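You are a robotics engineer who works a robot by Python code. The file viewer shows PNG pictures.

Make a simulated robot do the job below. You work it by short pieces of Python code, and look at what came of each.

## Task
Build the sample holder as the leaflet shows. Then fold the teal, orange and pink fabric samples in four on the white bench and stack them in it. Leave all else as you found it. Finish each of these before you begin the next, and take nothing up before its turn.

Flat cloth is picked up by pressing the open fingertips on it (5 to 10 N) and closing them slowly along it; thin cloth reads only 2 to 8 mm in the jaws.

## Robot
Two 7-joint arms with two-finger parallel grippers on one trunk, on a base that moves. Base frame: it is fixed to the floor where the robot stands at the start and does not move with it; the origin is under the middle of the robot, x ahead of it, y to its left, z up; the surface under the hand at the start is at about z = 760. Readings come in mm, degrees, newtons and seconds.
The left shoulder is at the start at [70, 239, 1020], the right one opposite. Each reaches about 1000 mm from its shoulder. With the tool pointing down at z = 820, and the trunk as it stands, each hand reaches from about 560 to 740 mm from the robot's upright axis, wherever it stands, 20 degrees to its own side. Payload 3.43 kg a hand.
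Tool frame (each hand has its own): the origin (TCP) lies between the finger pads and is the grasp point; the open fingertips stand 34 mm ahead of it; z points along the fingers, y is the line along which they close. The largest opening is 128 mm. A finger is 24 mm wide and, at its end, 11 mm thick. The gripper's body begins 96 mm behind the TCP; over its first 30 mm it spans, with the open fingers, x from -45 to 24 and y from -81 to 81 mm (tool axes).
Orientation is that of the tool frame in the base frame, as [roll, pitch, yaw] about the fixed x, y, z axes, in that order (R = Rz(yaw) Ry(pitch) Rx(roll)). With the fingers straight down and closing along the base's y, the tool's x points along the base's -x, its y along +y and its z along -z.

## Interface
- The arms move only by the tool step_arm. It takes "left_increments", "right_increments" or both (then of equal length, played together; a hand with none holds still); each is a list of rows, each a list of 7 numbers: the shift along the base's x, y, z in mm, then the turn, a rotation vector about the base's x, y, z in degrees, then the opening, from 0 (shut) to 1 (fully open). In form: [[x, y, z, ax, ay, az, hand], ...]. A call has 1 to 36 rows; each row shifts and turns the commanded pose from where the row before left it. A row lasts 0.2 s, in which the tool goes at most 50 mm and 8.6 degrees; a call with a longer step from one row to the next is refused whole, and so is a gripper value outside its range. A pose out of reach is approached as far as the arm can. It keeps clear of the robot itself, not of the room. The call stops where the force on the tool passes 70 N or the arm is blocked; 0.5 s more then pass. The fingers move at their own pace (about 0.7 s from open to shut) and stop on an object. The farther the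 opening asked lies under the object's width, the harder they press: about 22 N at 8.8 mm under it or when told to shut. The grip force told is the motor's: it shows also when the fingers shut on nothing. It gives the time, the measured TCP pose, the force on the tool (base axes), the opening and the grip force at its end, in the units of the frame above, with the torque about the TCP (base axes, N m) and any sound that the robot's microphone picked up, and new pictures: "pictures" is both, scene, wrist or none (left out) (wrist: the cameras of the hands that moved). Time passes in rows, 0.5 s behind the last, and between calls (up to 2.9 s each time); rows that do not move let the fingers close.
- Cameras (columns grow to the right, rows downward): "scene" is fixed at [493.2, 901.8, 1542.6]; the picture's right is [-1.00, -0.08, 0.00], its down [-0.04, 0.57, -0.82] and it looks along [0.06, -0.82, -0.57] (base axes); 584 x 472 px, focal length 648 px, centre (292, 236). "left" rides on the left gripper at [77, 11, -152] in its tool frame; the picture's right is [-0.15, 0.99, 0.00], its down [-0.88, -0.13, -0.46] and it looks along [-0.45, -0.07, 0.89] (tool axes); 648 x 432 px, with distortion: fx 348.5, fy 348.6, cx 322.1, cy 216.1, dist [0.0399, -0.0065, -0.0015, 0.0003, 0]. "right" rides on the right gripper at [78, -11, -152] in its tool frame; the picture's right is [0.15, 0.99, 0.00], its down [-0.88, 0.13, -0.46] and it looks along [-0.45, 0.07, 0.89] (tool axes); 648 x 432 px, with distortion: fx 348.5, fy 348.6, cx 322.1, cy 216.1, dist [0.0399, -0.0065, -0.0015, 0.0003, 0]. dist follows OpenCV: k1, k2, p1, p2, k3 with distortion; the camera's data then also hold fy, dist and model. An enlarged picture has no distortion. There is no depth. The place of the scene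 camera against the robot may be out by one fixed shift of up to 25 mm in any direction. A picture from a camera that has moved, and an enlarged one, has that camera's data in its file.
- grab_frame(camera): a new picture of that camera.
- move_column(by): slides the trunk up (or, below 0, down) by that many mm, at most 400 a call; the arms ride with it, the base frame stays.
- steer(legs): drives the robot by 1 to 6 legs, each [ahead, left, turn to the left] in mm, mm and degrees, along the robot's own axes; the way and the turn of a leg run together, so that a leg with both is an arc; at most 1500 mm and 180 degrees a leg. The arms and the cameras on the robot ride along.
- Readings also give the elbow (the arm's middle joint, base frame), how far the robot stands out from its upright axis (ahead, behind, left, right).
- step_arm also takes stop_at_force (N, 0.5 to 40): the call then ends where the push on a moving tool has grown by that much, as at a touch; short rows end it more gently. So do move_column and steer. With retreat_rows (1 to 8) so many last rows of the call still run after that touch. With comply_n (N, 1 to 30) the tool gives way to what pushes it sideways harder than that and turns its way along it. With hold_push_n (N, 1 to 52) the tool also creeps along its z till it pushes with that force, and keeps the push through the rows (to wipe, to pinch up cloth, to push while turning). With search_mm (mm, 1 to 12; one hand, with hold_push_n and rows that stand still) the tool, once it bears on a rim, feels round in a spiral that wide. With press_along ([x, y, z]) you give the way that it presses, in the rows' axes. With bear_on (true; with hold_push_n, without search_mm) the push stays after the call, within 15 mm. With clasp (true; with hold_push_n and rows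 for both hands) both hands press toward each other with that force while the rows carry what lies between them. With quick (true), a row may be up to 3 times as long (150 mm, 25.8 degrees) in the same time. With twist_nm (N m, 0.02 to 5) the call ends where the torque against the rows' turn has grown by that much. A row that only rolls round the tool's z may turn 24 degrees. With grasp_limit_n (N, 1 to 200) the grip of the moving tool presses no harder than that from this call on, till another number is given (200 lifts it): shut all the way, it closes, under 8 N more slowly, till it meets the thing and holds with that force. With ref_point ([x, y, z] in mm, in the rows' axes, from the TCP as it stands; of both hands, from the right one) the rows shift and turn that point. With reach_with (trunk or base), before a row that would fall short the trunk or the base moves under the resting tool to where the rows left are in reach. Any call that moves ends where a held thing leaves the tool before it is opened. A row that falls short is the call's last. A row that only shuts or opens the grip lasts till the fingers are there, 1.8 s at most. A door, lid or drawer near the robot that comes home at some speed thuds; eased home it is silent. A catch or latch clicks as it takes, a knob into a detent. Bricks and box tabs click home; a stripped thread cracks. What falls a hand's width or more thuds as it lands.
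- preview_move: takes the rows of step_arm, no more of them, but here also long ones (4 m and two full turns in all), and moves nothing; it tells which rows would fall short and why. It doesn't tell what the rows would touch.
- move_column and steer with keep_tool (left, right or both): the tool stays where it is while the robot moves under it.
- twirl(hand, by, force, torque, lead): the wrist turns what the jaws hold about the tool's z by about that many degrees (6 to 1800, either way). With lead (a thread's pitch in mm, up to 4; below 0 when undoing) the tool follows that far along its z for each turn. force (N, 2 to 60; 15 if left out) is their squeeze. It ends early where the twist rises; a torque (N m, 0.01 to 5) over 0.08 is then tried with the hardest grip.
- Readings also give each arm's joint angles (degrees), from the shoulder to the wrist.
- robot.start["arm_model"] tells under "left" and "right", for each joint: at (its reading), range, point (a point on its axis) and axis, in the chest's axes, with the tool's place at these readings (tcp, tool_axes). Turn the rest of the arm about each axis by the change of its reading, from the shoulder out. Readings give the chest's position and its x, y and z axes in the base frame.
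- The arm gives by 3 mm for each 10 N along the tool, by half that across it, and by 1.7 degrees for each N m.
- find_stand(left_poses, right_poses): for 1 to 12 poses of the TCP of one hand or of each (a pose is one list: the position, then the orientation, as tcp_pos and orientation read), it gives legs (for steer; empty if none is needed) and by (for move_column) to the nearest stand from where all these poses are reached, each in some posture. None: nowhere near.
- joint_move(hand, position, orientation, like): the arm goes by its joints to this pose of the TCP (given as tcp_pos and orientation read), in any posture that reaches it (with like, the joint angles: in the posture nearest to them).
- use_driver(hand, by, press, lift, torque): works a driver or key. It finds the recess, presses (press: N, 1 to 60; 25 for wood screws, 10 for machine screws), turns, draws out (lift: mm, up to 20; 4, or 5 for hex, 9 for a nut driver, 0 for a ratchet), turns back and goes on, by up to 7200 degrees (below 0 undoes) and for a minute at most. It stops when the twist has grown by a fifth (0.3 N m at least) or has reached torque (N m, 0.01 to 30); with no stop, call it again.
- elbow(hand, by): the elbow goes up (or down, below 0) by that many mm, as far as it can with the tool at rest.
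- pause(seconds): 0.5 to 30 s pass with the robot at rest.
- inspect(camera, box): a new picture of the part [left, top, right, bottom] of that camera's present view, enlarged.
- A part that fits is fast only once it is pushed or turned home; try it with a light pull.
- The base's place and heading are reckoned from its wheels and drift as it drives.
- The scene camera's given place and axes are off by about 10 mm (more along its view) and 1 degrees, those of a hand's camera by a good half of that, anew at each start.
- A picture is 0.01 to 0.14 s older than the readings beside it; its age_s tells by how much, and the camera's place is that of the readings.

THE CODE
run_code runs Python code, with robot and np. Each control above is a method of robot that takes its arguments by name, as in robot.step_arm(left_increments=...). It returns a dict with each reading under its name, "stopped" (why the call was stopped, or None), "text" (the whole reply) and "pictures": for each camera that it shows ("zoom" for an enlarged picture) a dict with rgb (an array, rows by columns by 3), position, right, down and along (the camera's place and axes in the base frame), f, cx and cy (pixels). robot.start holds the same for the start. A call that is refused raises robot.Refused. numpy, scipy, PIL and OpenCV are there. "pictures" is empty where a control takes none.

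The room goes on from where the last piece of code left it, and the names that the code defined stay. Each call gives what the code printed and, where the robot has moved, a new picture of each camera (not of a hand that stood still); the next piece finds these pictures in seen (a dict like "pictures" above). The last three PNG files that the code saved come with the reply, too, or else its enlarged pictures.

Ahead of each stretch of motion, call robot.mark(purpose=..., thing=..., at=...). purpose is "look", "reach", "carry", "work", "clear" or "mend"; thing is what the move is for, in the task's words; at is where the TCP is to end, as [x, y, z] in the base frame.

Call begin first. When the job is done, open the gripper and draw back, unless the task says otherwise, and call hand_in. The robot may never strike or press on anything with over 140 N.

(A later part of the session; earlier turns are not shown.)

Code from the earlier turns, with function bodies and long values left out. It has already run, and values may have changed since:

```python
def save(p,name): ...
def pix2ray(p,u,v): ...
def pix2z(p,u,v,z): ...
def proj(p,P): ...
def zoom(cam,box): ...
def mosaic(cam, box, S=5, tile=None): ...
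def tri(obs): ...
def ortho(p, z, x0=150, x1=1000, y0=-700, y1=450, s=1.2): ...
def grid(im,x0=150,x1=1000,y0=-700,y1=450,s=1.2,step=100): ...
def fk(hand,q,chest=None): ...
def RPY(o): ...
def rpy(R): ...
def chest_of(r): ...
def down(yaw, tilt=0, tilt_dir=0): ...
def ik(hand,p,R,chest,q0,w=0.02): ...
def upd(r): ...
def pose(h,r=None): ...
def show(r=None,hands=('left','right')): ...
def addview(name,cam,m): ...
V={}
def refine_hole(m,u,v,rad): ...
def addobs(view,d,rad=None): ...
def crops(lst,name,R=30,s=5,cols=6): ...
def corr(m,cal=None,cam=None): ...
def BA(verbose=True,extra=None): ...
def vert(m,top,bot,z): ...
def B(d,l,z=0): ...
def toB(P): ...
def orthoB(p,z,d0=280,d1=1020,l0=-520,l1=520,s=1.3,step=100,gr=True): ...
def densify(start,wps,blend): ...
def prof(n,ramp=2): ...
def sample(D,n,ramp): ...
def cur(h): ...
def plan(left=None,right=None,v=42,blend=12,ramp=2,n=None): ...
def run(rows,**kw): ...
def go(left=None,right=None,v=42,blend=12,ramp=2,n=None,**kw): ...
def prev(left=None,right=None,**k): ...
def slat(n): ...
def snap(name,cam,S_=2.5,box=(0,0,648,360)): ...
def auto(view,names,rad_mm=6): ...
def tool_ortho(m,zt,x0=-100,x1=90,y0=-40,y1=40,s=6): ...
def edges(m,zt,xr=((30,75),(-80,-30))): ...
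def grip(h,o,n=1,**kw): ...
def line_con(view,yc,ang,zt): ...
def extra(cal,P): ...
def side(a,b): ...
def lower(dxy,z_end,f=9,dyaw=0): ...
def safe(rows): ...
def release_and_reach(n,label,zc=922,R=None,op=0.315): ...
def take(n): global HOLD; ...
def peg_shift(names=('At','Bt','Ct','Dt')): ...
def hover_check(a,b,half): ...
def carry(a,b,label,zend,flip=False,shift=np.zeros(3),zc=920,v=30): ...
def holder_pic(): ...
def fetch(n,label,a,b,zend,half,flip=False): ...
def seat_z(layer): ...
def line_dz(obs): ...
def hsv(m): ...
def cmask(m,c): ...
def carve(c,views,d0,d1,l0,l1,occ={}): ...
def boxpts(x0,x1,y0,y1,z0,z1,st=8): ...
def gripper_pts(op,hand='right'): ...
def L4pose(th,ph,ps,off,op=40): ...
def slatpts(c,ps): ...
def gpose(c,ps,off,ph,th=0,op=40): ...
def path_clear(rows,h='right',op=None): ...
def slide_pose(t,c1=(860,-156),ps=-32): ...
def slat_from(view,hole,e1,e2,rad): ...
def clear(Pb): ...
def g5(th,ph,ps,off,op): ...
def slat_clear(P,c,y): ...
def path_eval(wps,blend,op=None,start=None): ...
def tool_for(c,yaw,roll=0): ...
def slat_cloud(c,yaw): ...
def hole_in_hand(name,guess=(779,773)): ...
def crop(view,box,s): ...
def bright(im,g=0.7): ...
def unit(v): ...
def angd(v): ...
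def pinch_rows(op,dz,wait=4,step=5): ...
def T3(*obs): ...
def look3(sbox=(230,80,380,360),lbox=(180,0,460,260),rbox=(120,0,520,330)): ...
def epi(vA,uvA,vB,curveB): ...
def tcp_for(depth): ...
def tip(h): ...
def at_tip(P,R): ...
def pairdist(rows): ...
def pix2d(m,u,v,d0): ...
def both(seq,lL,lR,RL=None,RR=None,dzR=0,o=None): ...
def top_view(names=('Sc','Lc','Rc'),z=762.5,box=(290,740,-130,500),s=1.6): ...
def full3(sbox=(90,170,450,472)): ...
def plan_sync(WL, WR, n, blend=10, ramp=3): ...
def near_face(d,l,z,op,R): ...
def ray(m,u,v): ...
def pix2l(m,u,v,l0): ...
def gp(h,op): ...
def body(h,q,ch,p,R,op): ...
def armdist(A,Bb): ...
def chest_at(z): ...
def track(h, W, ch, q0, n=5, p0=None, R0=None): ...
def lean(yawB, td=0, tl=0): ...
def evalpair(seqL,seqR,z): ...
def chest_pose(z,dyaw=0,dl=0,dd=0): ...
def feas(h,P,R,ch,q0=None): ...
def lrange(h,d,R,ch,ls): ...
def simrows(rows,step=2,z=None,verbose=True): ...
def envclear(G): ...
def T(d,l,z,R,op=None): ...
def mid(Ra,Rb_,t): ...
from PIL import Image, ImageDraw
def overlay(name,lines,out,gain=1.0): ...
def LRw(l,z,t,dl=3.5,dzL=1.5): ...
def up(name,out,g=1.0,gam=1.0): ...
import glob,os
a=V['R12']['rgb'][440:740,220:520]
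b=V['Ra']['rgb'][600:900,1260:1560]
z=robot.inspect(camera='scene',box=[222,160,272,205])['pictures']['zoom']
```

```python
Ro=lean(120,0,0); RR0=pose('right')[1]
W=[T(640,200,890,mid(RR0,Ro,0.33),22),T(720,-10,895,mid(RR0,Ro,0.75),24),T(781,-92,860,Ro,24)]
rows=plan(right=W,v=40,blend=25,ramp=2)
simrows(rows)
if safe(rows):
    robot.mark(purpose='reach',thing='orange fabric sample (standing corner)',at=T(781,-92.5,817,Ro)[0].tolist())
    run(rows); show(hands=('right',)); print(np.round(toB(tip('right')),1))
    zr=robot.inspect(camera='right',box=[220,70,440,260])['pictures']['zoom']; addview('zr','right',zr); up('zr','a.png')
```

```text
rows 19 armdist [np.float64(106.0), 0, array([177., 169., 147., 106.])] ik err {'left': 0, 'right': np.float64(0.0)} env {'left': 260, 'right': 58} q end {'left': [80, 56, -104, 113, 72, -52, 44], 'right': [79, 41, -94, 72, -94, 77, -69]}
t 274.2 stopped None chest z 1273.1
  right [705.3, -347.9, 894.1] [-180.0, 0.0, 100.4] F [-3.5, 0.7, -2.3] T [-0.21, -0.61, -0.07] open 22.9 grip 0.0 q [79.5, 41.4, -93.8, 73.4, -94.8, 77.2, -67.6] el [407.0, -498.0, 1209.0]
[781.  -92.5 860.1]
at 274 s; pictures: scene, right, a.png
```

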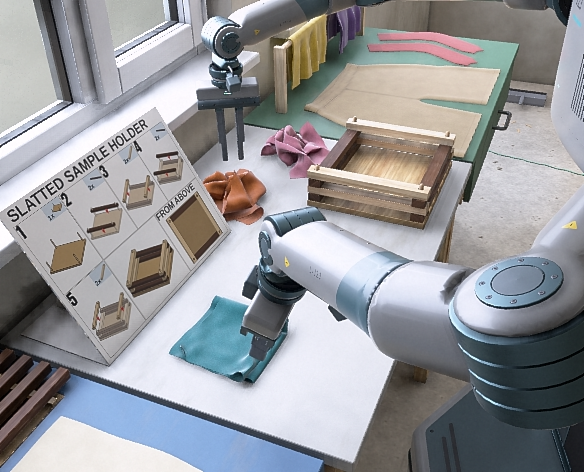

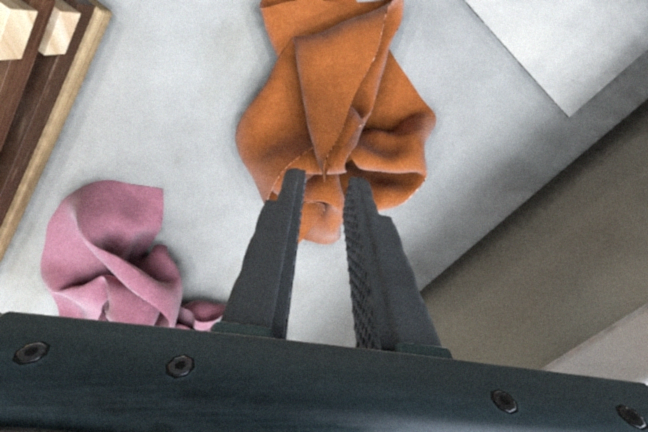

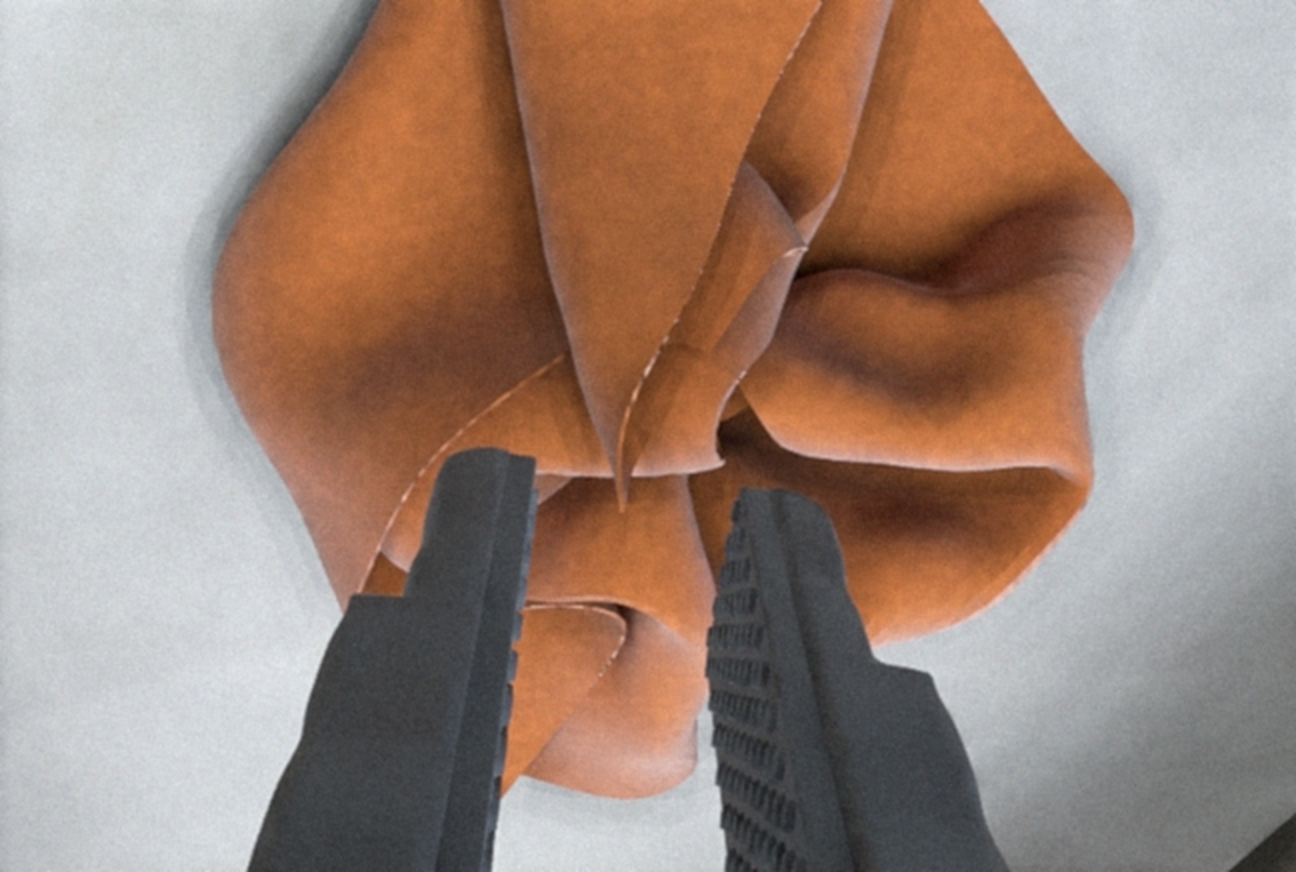

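```python
P=T3(('zr',311.5,256),('R12',390,537),('zt',154,94))
Pb=toB(P); print(Pb)
xo=np.array([np.cos(np.radians(120)),np.sin(np.radians(120))])
c=Pb[:2]+xo*1.0
go(right=[T(c[0],c[1],Pb[2]-13,Ro,20)],v=16,ramp=2)
zr=robot.inspect(camera='right',box=[260,110,400,230])['pictures']['zoom']; addview('zr0','right',zr)
grip('right',0)
show(hands=('right',)); print(np.round(toB(tip('right')),1))
zr=robot.inspect(camera='right',box=[260,110,400,230])['pictures']['zoom']; addview('zr','right',zr)
```

```text
[784.5 -97.8 828.8] err [1.  1.3 0.4]
[784.5 -97.8 828.8]
t 281.0 stopped None chest z 1273.1
  right [707.1, -352.6, 849.5] [-179.7, 0.0, 100.9] F [-3.7, 0.9, -2.3] T [-0.23, -0.64, -0.06] open 1.9 grip 4.4 q [75.9, 39.7, -94.1, 69.0, -95.7, 73.9, -70.4] el [409.0, -488.0, 1186.0]
[784.1 -96.4 815.5]
at 281 s; pictures: scene, right, 1280_zoom.png, 1282_zoom.png
```

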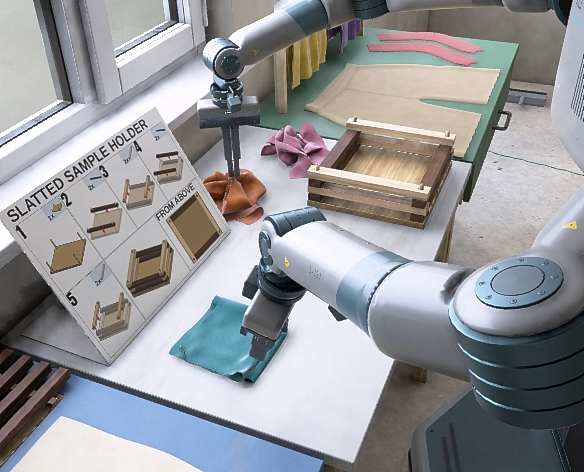

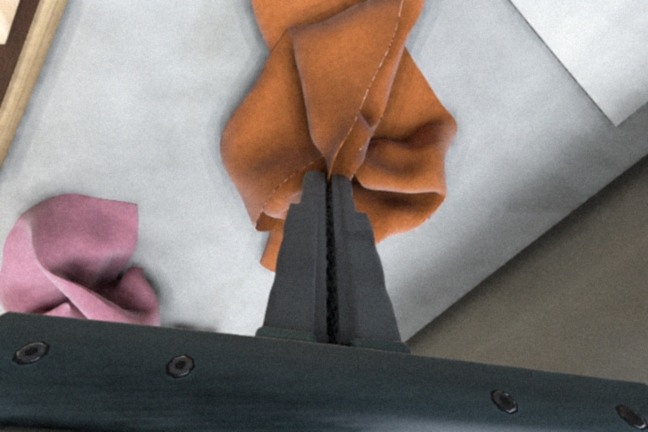

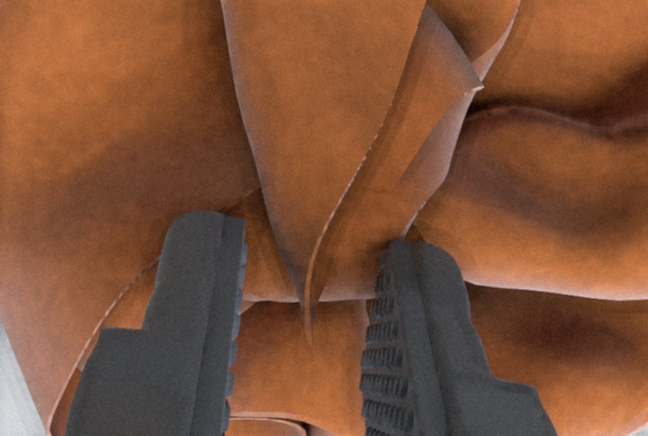

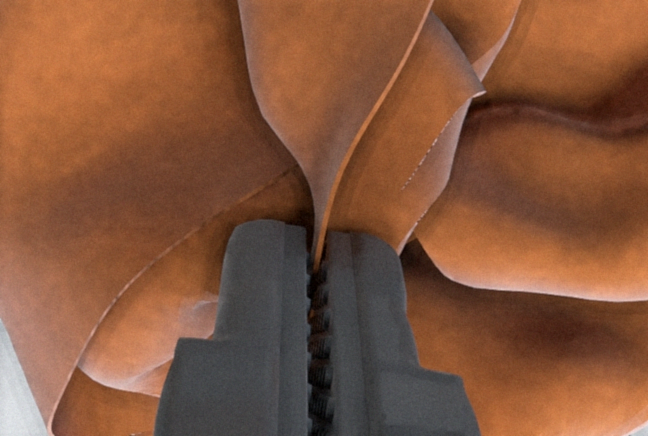

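```python
robot.mark(purpose='carry',thing='orange fabric sample (lift to unfurl)',at=T(540,10,1260,Ro)[0].tolist())
upd(robot.move_column(by=130)); show(hands=('right',))
RL0=pose('left')[1]; RLa=down(-75,80,-75); Rr=lean(100,0,0)
WR=[T(765,-78,1060,Ro),T(680,-35,1210,mid(Ro,Rr,0.5)),T(600,-5,1258,Rr),T(540,10,1260,Rr)]
WL=[T(465,385,990,mid(RL0,RLa,0.28),24),T(460,320,990,mid(RL0,RLa,0.65),30),T(455,265,985,mid(RL0,RLa,0.88),34),T(455,235,980,RLa,34)]
rows=plan_sync(WL,WR,24,blend=20,ramp=3)
print({h:(np.linalg.norm(a[:,:3],axis=1).max(),np.linalg.norm(a[:,3:6],axis=1).max()) for h,a in rows.items()})
simrows(rows); ok=safe(rows); print(ok)
if ok: run(rows); show()
```

```text
t 283.6 stopped None chest z 1404.9
  right [707.2, -352.6, 978.4] [-179.7, 0.0, 100.9] F [-3.8, 0.6, -2.1] T [-0.17, -0.66, -0.07] open 1.9 grip 4.0 q [76.0, 39.7, -94.8, 69.0, -95.4, 73.3, -70.3] el [409.0, -488.0, 1318.0]
{'left': (np.float64(12.482832235436494), np.float64(6.974682646740491)), 'right': (np.float64(21.72353338428254), np.float64(2.181155396188242))}
rows 24 armdist [np.float64(346.0), 23, array([355., 466., 522., 346.])] ik err {'left': np.float64(0.0), 'right': np.float64(0.0)} env {'left': 319, 'right': 98} q end {'left': [33, 52, -74, 103, 164, -23, 59], 'right': [103, 40, -87, 117, -76, 96, -3]}
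True
t 289.9 stopped None chest z 1404.2
  left [498.0, 103.0, 985.6] [-178.8, -79.9, -76.5] F [-0.7, 4.9, -0.6] T [-0.3, -0.16, 0.03] open 33.9 grip 0.0 q [23.4, 49.8, -59.7, 103.1, 143.5, -27.2, 76.2] el [204.0, 548.0, 1138.0]
  right [512.4, -170.6, 1295.6] [179.9, -0.2, 80.5] F [-4.1, 0.7, -2.5] T [-0.2, -0.73, -0.08] open 1.8 grip 3.8 q [103.4, 40.3, -86.0, 117.4, -75.3, 96.2, -2.3] el [408.0, -492.0, 1487.0]
at 290 s; pictures: scene, right, left
```

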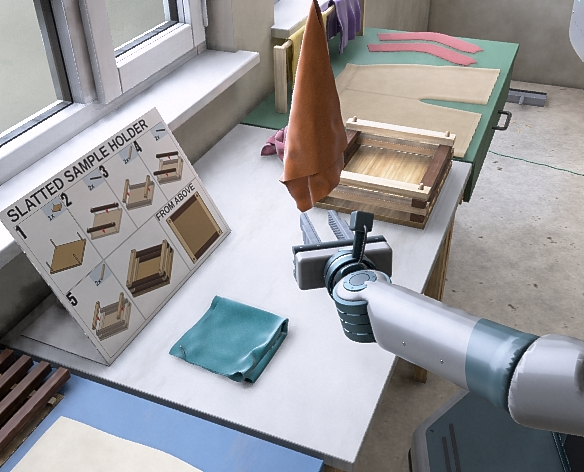

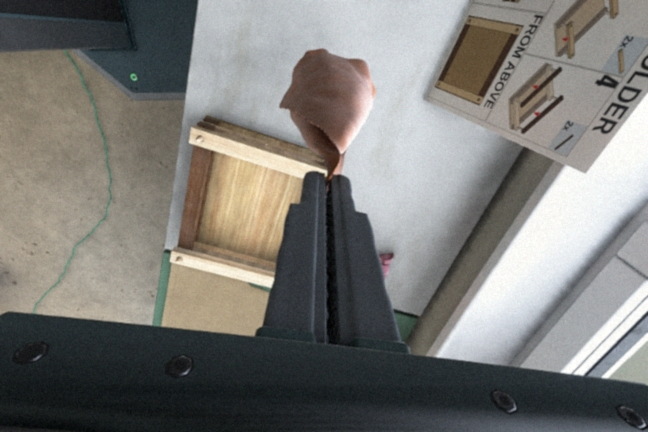

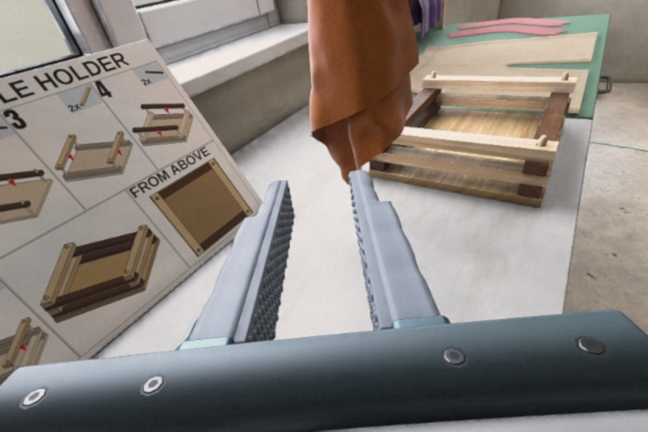

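```python
zr=robot.inspect(camera='right',box=[250,30,410,190])['pictures']['zoom']; addview('zr','right',zr); up('zr','a.png',1.2,0.85)
zl=robot.inspect(camera='left',box=[250,0,490,200])['pictures']['zoom']; addview('zl','left',zl); up('zl','b.png',1.3,0.8)
zs=robot.inspect(camera='scene',box=[200,0,430,225])['pictures']['zoom']; addview('zs','scene',zs); up('zs','c.png',1.15,0.85)
```

```text
at 291 s; pictures: a.png, b.png, c.png
```

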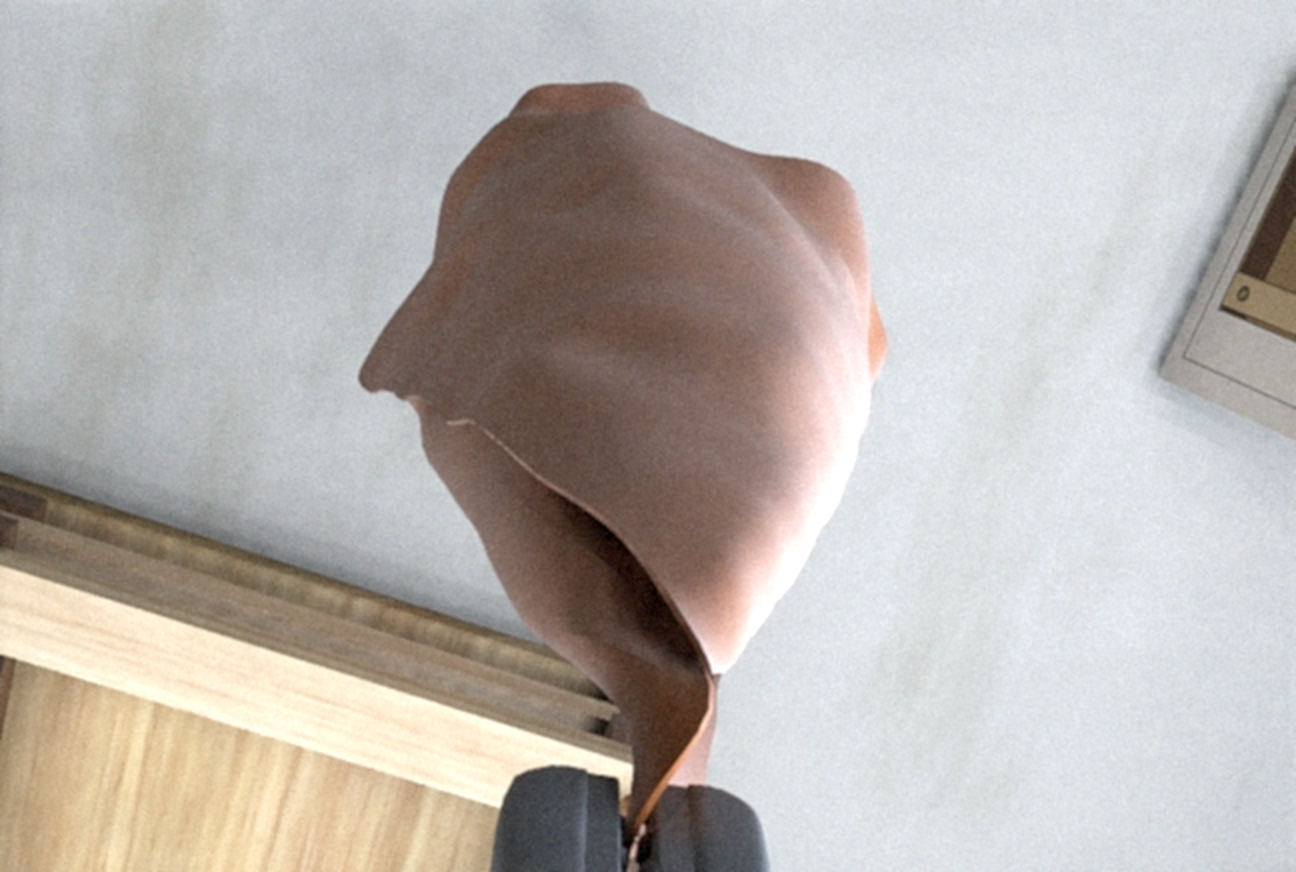

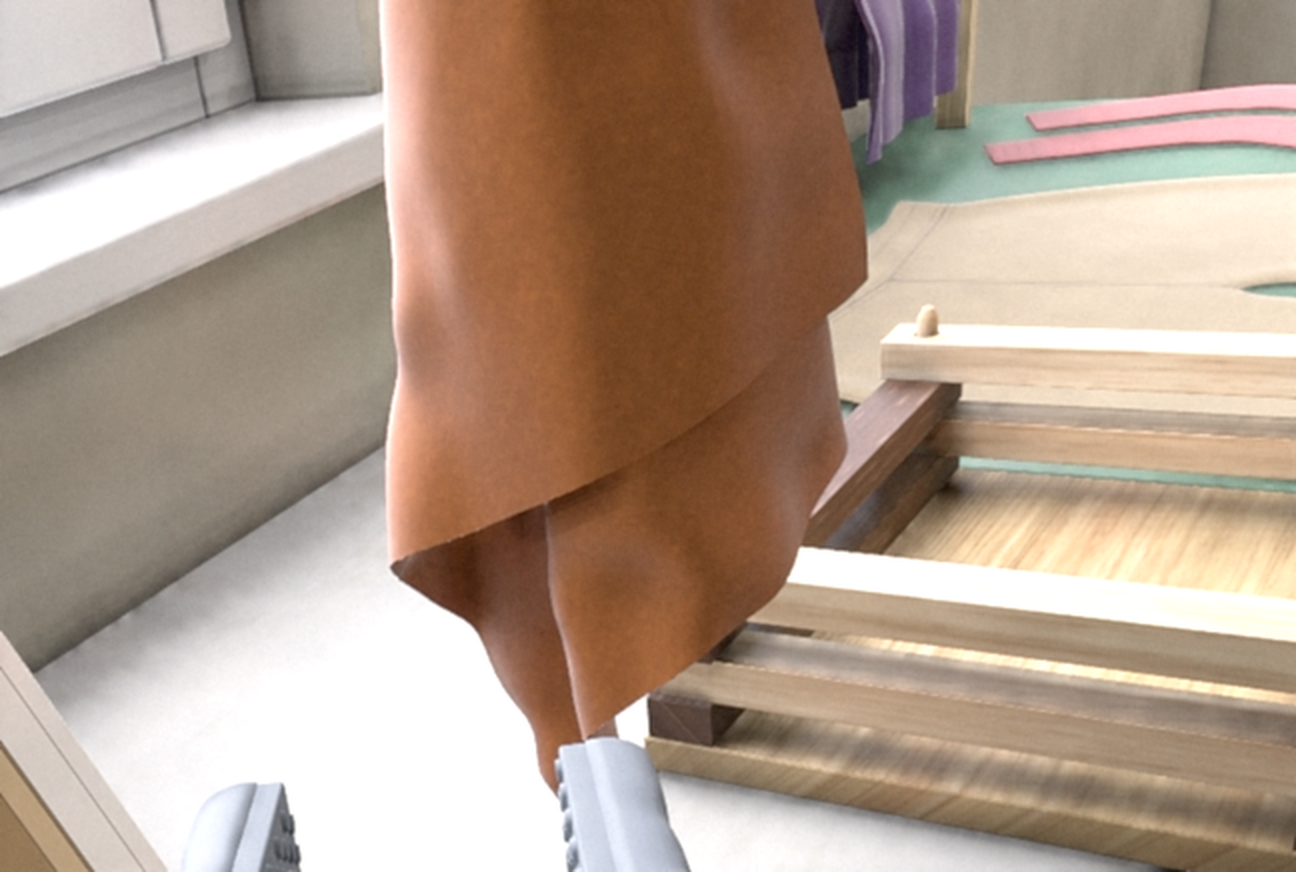

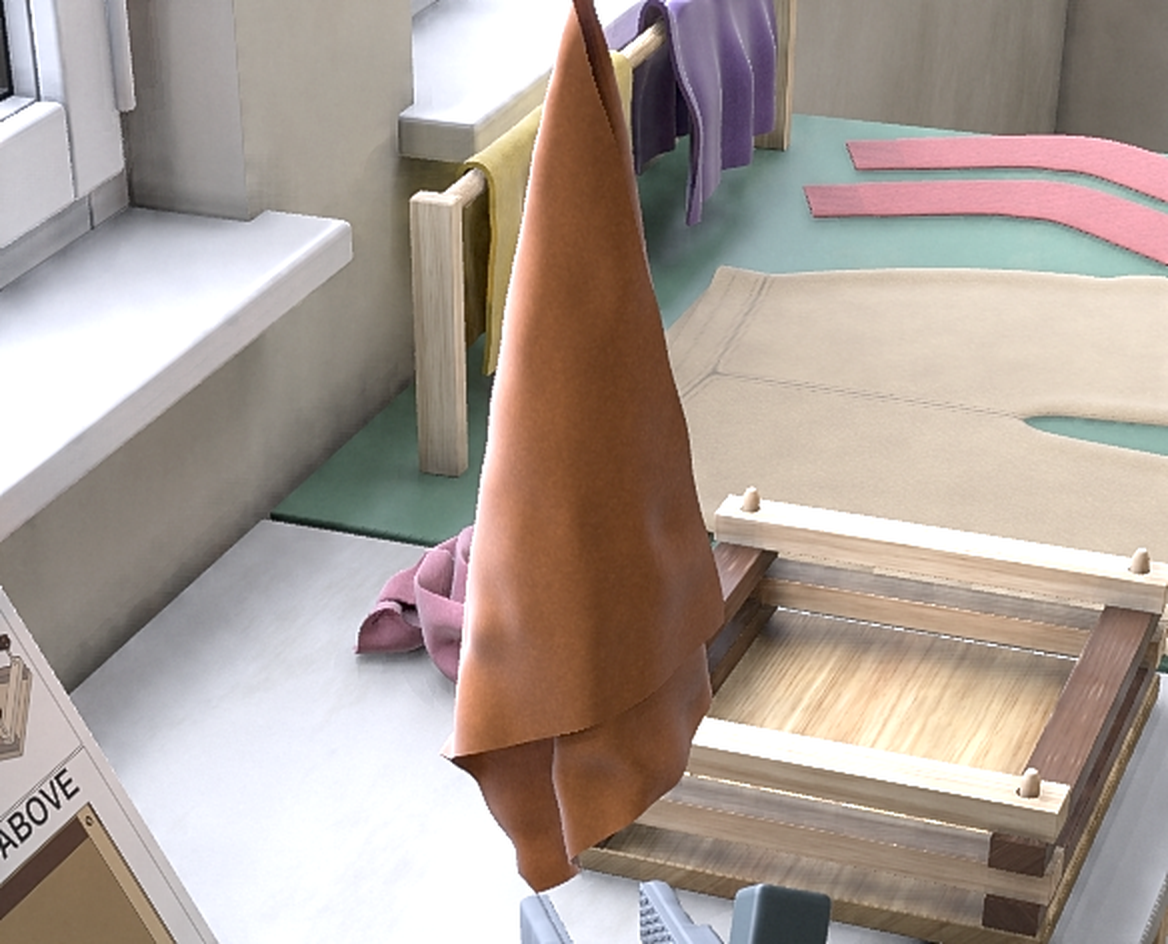

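```python
print(np.round(toB(tip('right')),1))
T3(('zr',181,189),('zl',434,140),('zs',361,312))
T3(('zl',277,398),('zs',269,446))
T3(('zl',196,284),('zs',222,378))
zr=robot.inspect(camera='right',box=[265,70,345,150])['pictures']['zoom']; addview('zr2','right',zr); up('zr2','a.png',1.2,0.85)
zl=robot.inspect(camera='left',box=[370,20,450,120])['pictures']['zoom']; addview('zl2','left',zl); up('zl2','b.png',1.3,0.8)
zs=robot.inspect(camera='scene',box=[315,110,375,175])['pictures']['zoom']; addview('zs2','scene',zs); up('zs2','c.png',1.15,0.85)
```

```text
[ 540.    10.4 1261.6]
[484.4  -1.7 981.7] err [0.8 1.2 1.3]
[550.8  55.4 858.1] err [1.7 1.7]
[600.2  47.9 916.8] err [1.1 1.1]
at 291 s; pictures: a.png, b.png, c.png
```

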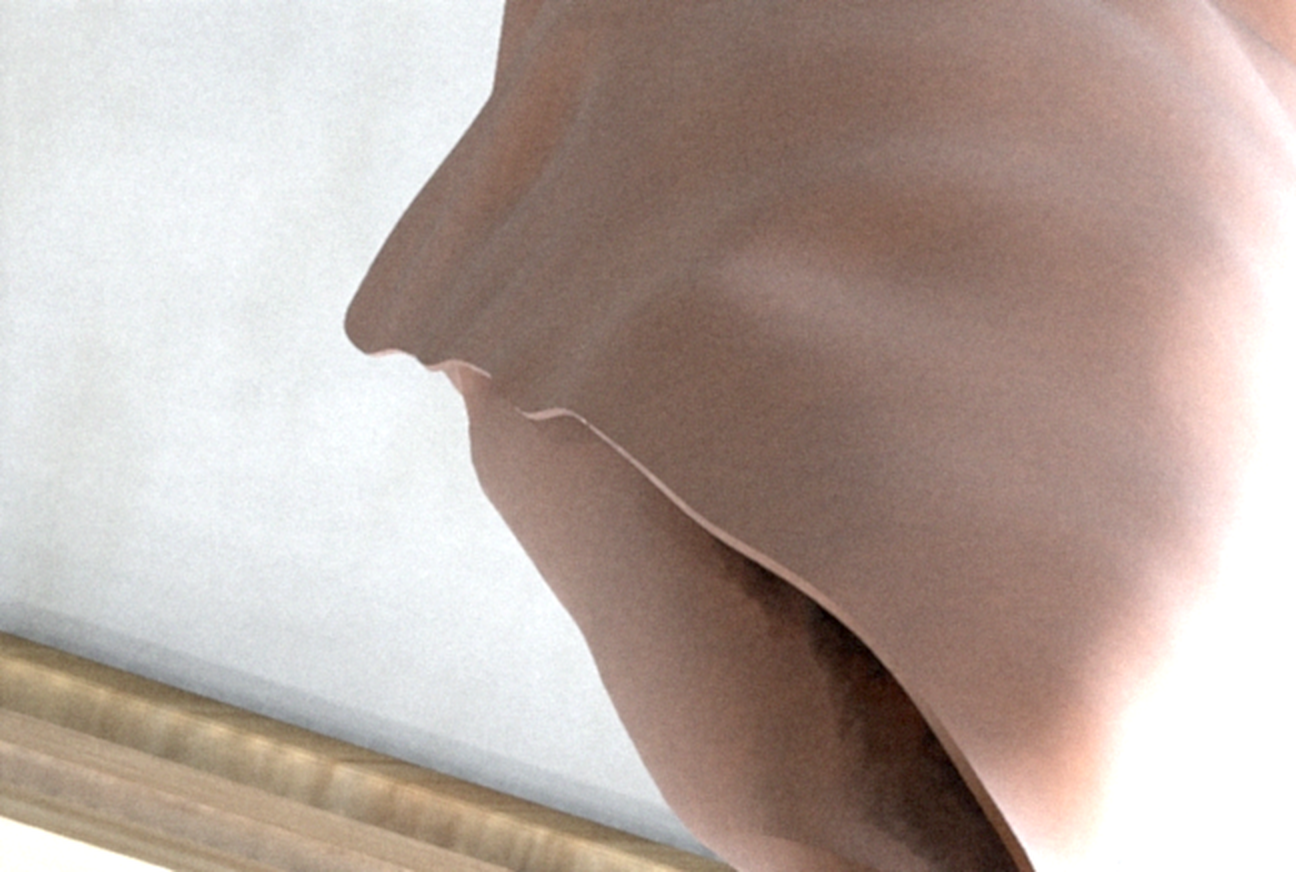

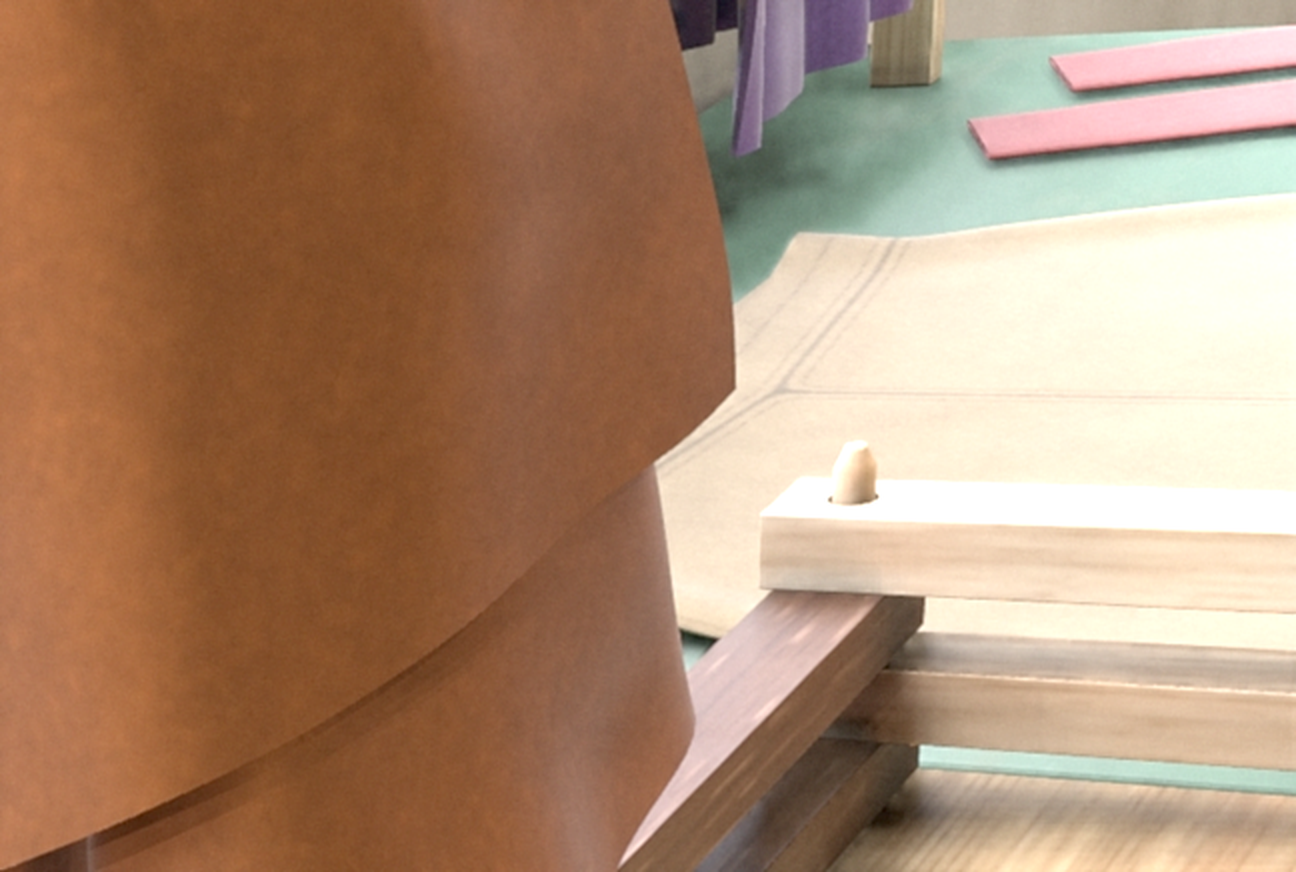

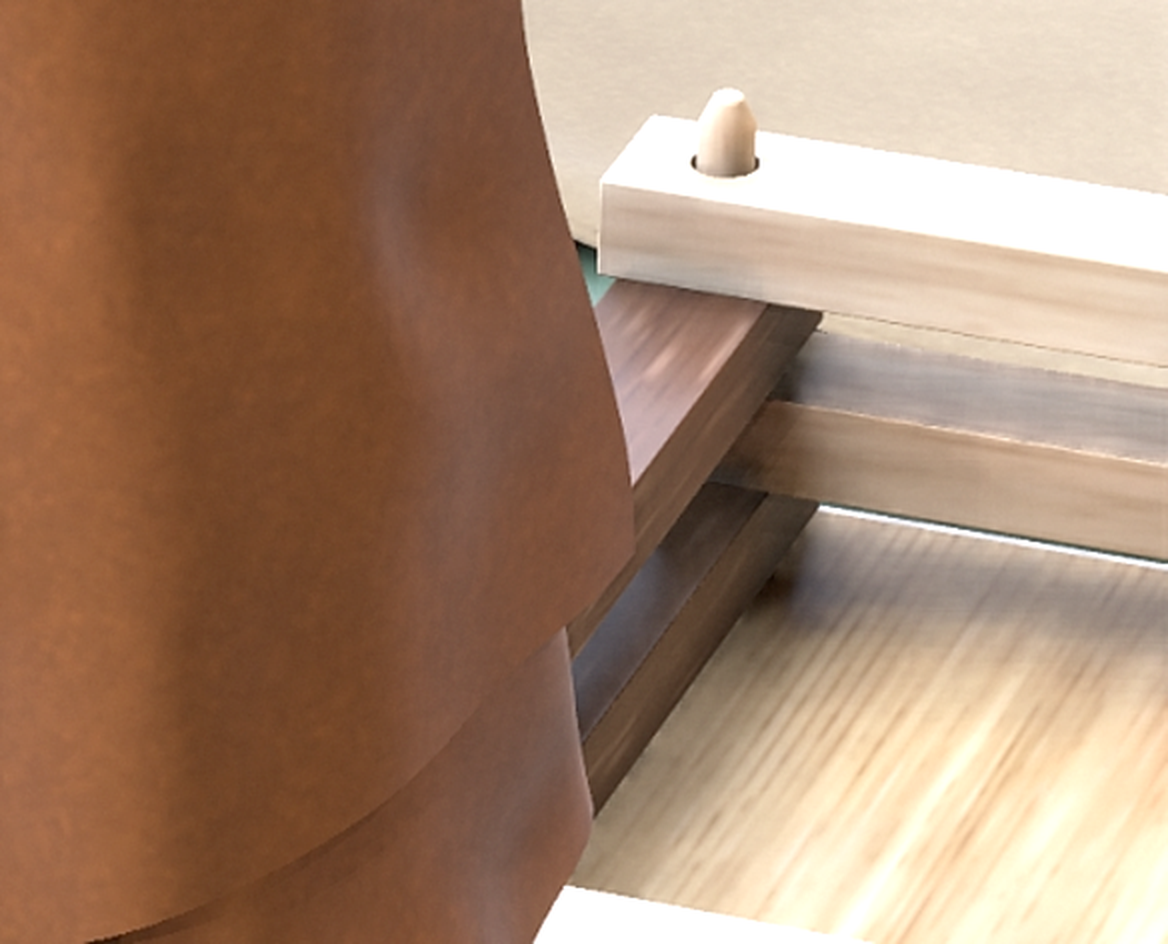

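```python
cl=corr(V['zl']); cr=corr(V['zr'])
def match_curve(m1,uv,m2,curve):
    o,d=ray(m1,*uv); best=None
    C=np.vstack([np.linspace(curve[i],curve[i+1],30) for i in range(len(curve)-1)])
    for t in np.arange(150,900,0.5):
        P=o+t*d; q=np.array(proj(m2,P)).ravel()[:2]; e=np.linalg.norm(C-q,axis=1).min()
        if best is None or e<best[0]: best=(e,P)
    return np.round(toB(best[1]),1),round(best[0],1)
sil=np.array([(360,378),(378,340),(410,295),(433,262),(440,215),(455,170),(505,120),(530,88),(615,83),(650,108),(750,152),(830,165),(860,220)])/2
for uv in [(424,149),(414,158),(392,177),(370,195),(325,228),(275,250)]: print(uv,match_curve(cl,uv,cr,sil))
edge=np.array([(360,378),(372,392),(410,398),(447,424),(470,421),(540,478),(610,528),(680,615),(712,672)])/2
for uv in [(433,115),(428,80),(420,40),(411,0)]: print('edge',uv,match_curve(cl,uv,cr,edge))
for uv in [(222,205),(211,210),(213,225)]: print([np.round(toB(pix2z(cr,*uv,z)),0).tolist() for z in (930,980,1030)])
```

```text
(424, 149) (array([485.3,   9.2, 979.6]), np.float64(0.4))
(414, 158) (array([487.7,  15.3, 977.3]), np.float64(0.1))
(392, 177) (array([490.8,  33.4, 974.4]), np.float64(0.3))
(370, 195) (array([493.7,  51. , 972.2]), np.float64(0.5))
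(325, 228) (array([507. ,  69.4, 963.2]), np.float64(0.1))
(275, 250) (array([532.7,  71.5, 951.5]), np.float64(0.5))
edge (433, 115) (array([485.2,  -1. , 991.7]), np.float64(0.2))
edge (428, 80) (array([ 487. ,    1.4, 1007.2]), np.float64(0.1))
edge (420, 40) (array([ 490. ,    4.1, 1023.9]), np.float64(0.3))
edge (411, 0) (array([ 493. ,    7.1, 1039.7]), np.float64(0.5))
[[502.0, -12.0, 930.0], [503.0, -3.0, 980.0], [505.0, 6.0, 1030.0]]
[[498.0, -16.0, 930.0], [499.0, -7.0, 980.0], [501.0, 3.0, 1030.0]]
[[501.0, -23.0, 930.0], [502.0, -13.0, 980.0], [503.0, -3.0, 1030.0]]
at 291 s; pictures: none, as the robot has not moved
```

```python
Rr2=lean(-20,0,0); RLb=down(-60,80,-60); RR0=pose('right')[1]; RL0=pose('left')[1]
WR=[T(540,10,1261,mid(RR0,Rr2,0.5)),T(540,10,1261,Rr2)]
WL=[T(480,175,988,mid(RL0,RLb,0.5),32),T(500,126,993,RLb,30)]
rows=plan_sync(WL,WR,22,blend=10,ramp=4)
print({h:(np.linalg.norm(a[:,:3],axis=1).max(),np.linalg.norm(a[:,3:6],axis=1).max()) for h,a in rows.items()})
simrows(rows); ok=safe(rows); print(ok)
if ok:
    robot.mark(purpose='reach',thing='orange fabric sample (second corner)',at=T(560,66,992,RLb)[0].tolist())
    run(rows); show()
```

```text
{'left': (np.float64(6.827364137988022), np.float64(0.9495570192004578)), 'right': (np.float64(0.06670630745268953), np.float64(7.441068448351981))}
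rows 22 armdist [np.float64(273.0), 20, array([355., 376., 436., 273.])] ik err {'left': np.float64(0.0), 'right': np.float64(0.0)} env {'left': 253, 'right': 309} q end {'left': [32, 40, -79, 113, 141, 13, 80], 'right': [111, 40, -97, 117, -72, 89, 115]}
True
t 296.2 stopped None chest z 1404.0
  left [496.5, -19.5, 998.5] [178.0, -79.9, -58.1] F [-1.4, 6.2, -0.3] T [-0.29, -0.18, -0.22] open 30.2 grip 0.1 q [33.7, 40.4, -81.3, 113.8, 135.3, 13.9, 86.9] el [267.0, 492.0, 1118.0]
  right [512.2, -170.9, 1295.1] [179.7, 0.3, -39.4] F [-5.6, -0.3, -3.4] T [-0.04, -0.99, -0.07] open 1.8 grip 3.7 q [111.7, 40.0, -97.0, 117.0, -71.8, 89.0, 115.3] el [396.0, -490.0, 1530.0]
at 296 s; pictures: scene, right, left
```

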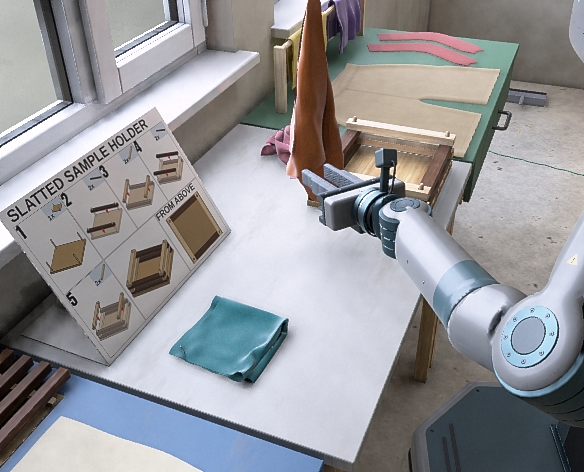

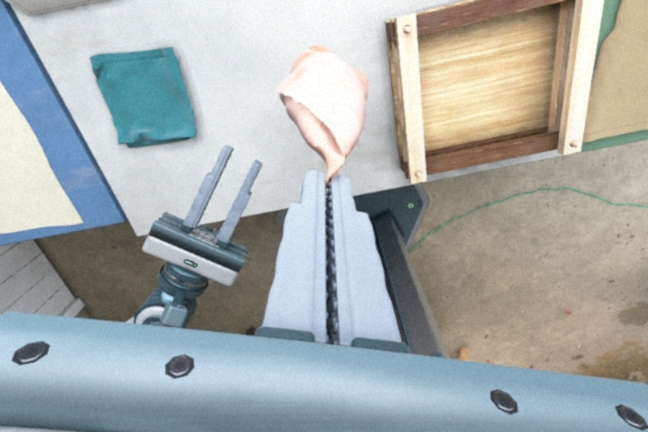

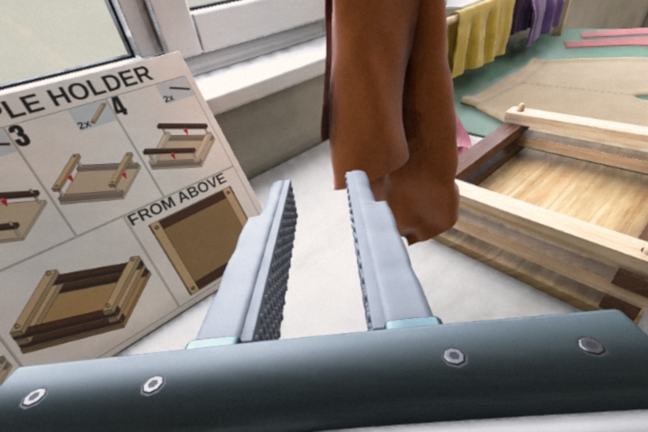

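```python
zr=robot.inspect(camera='right',box=[250,30,410,190])['pictures']['zoom']; addview('zr','right',zr); up('zr','a.png',1.2,0.85)
zl=robot.inspect(camera='left',box=[220,20,460,220])['pictures']['zoom']; addview('zl','left',zl); up('zl','b.png',1.3,0.8)
zs=robot.inspect(camera='scene',box=[240,90,390,225])['pictures']['zoom']; addview('zs','scene',zs); up('zs','c.png',1.15,0.85)
```

```text
at 297 s; pictures: a.png, b.png, c.png
```

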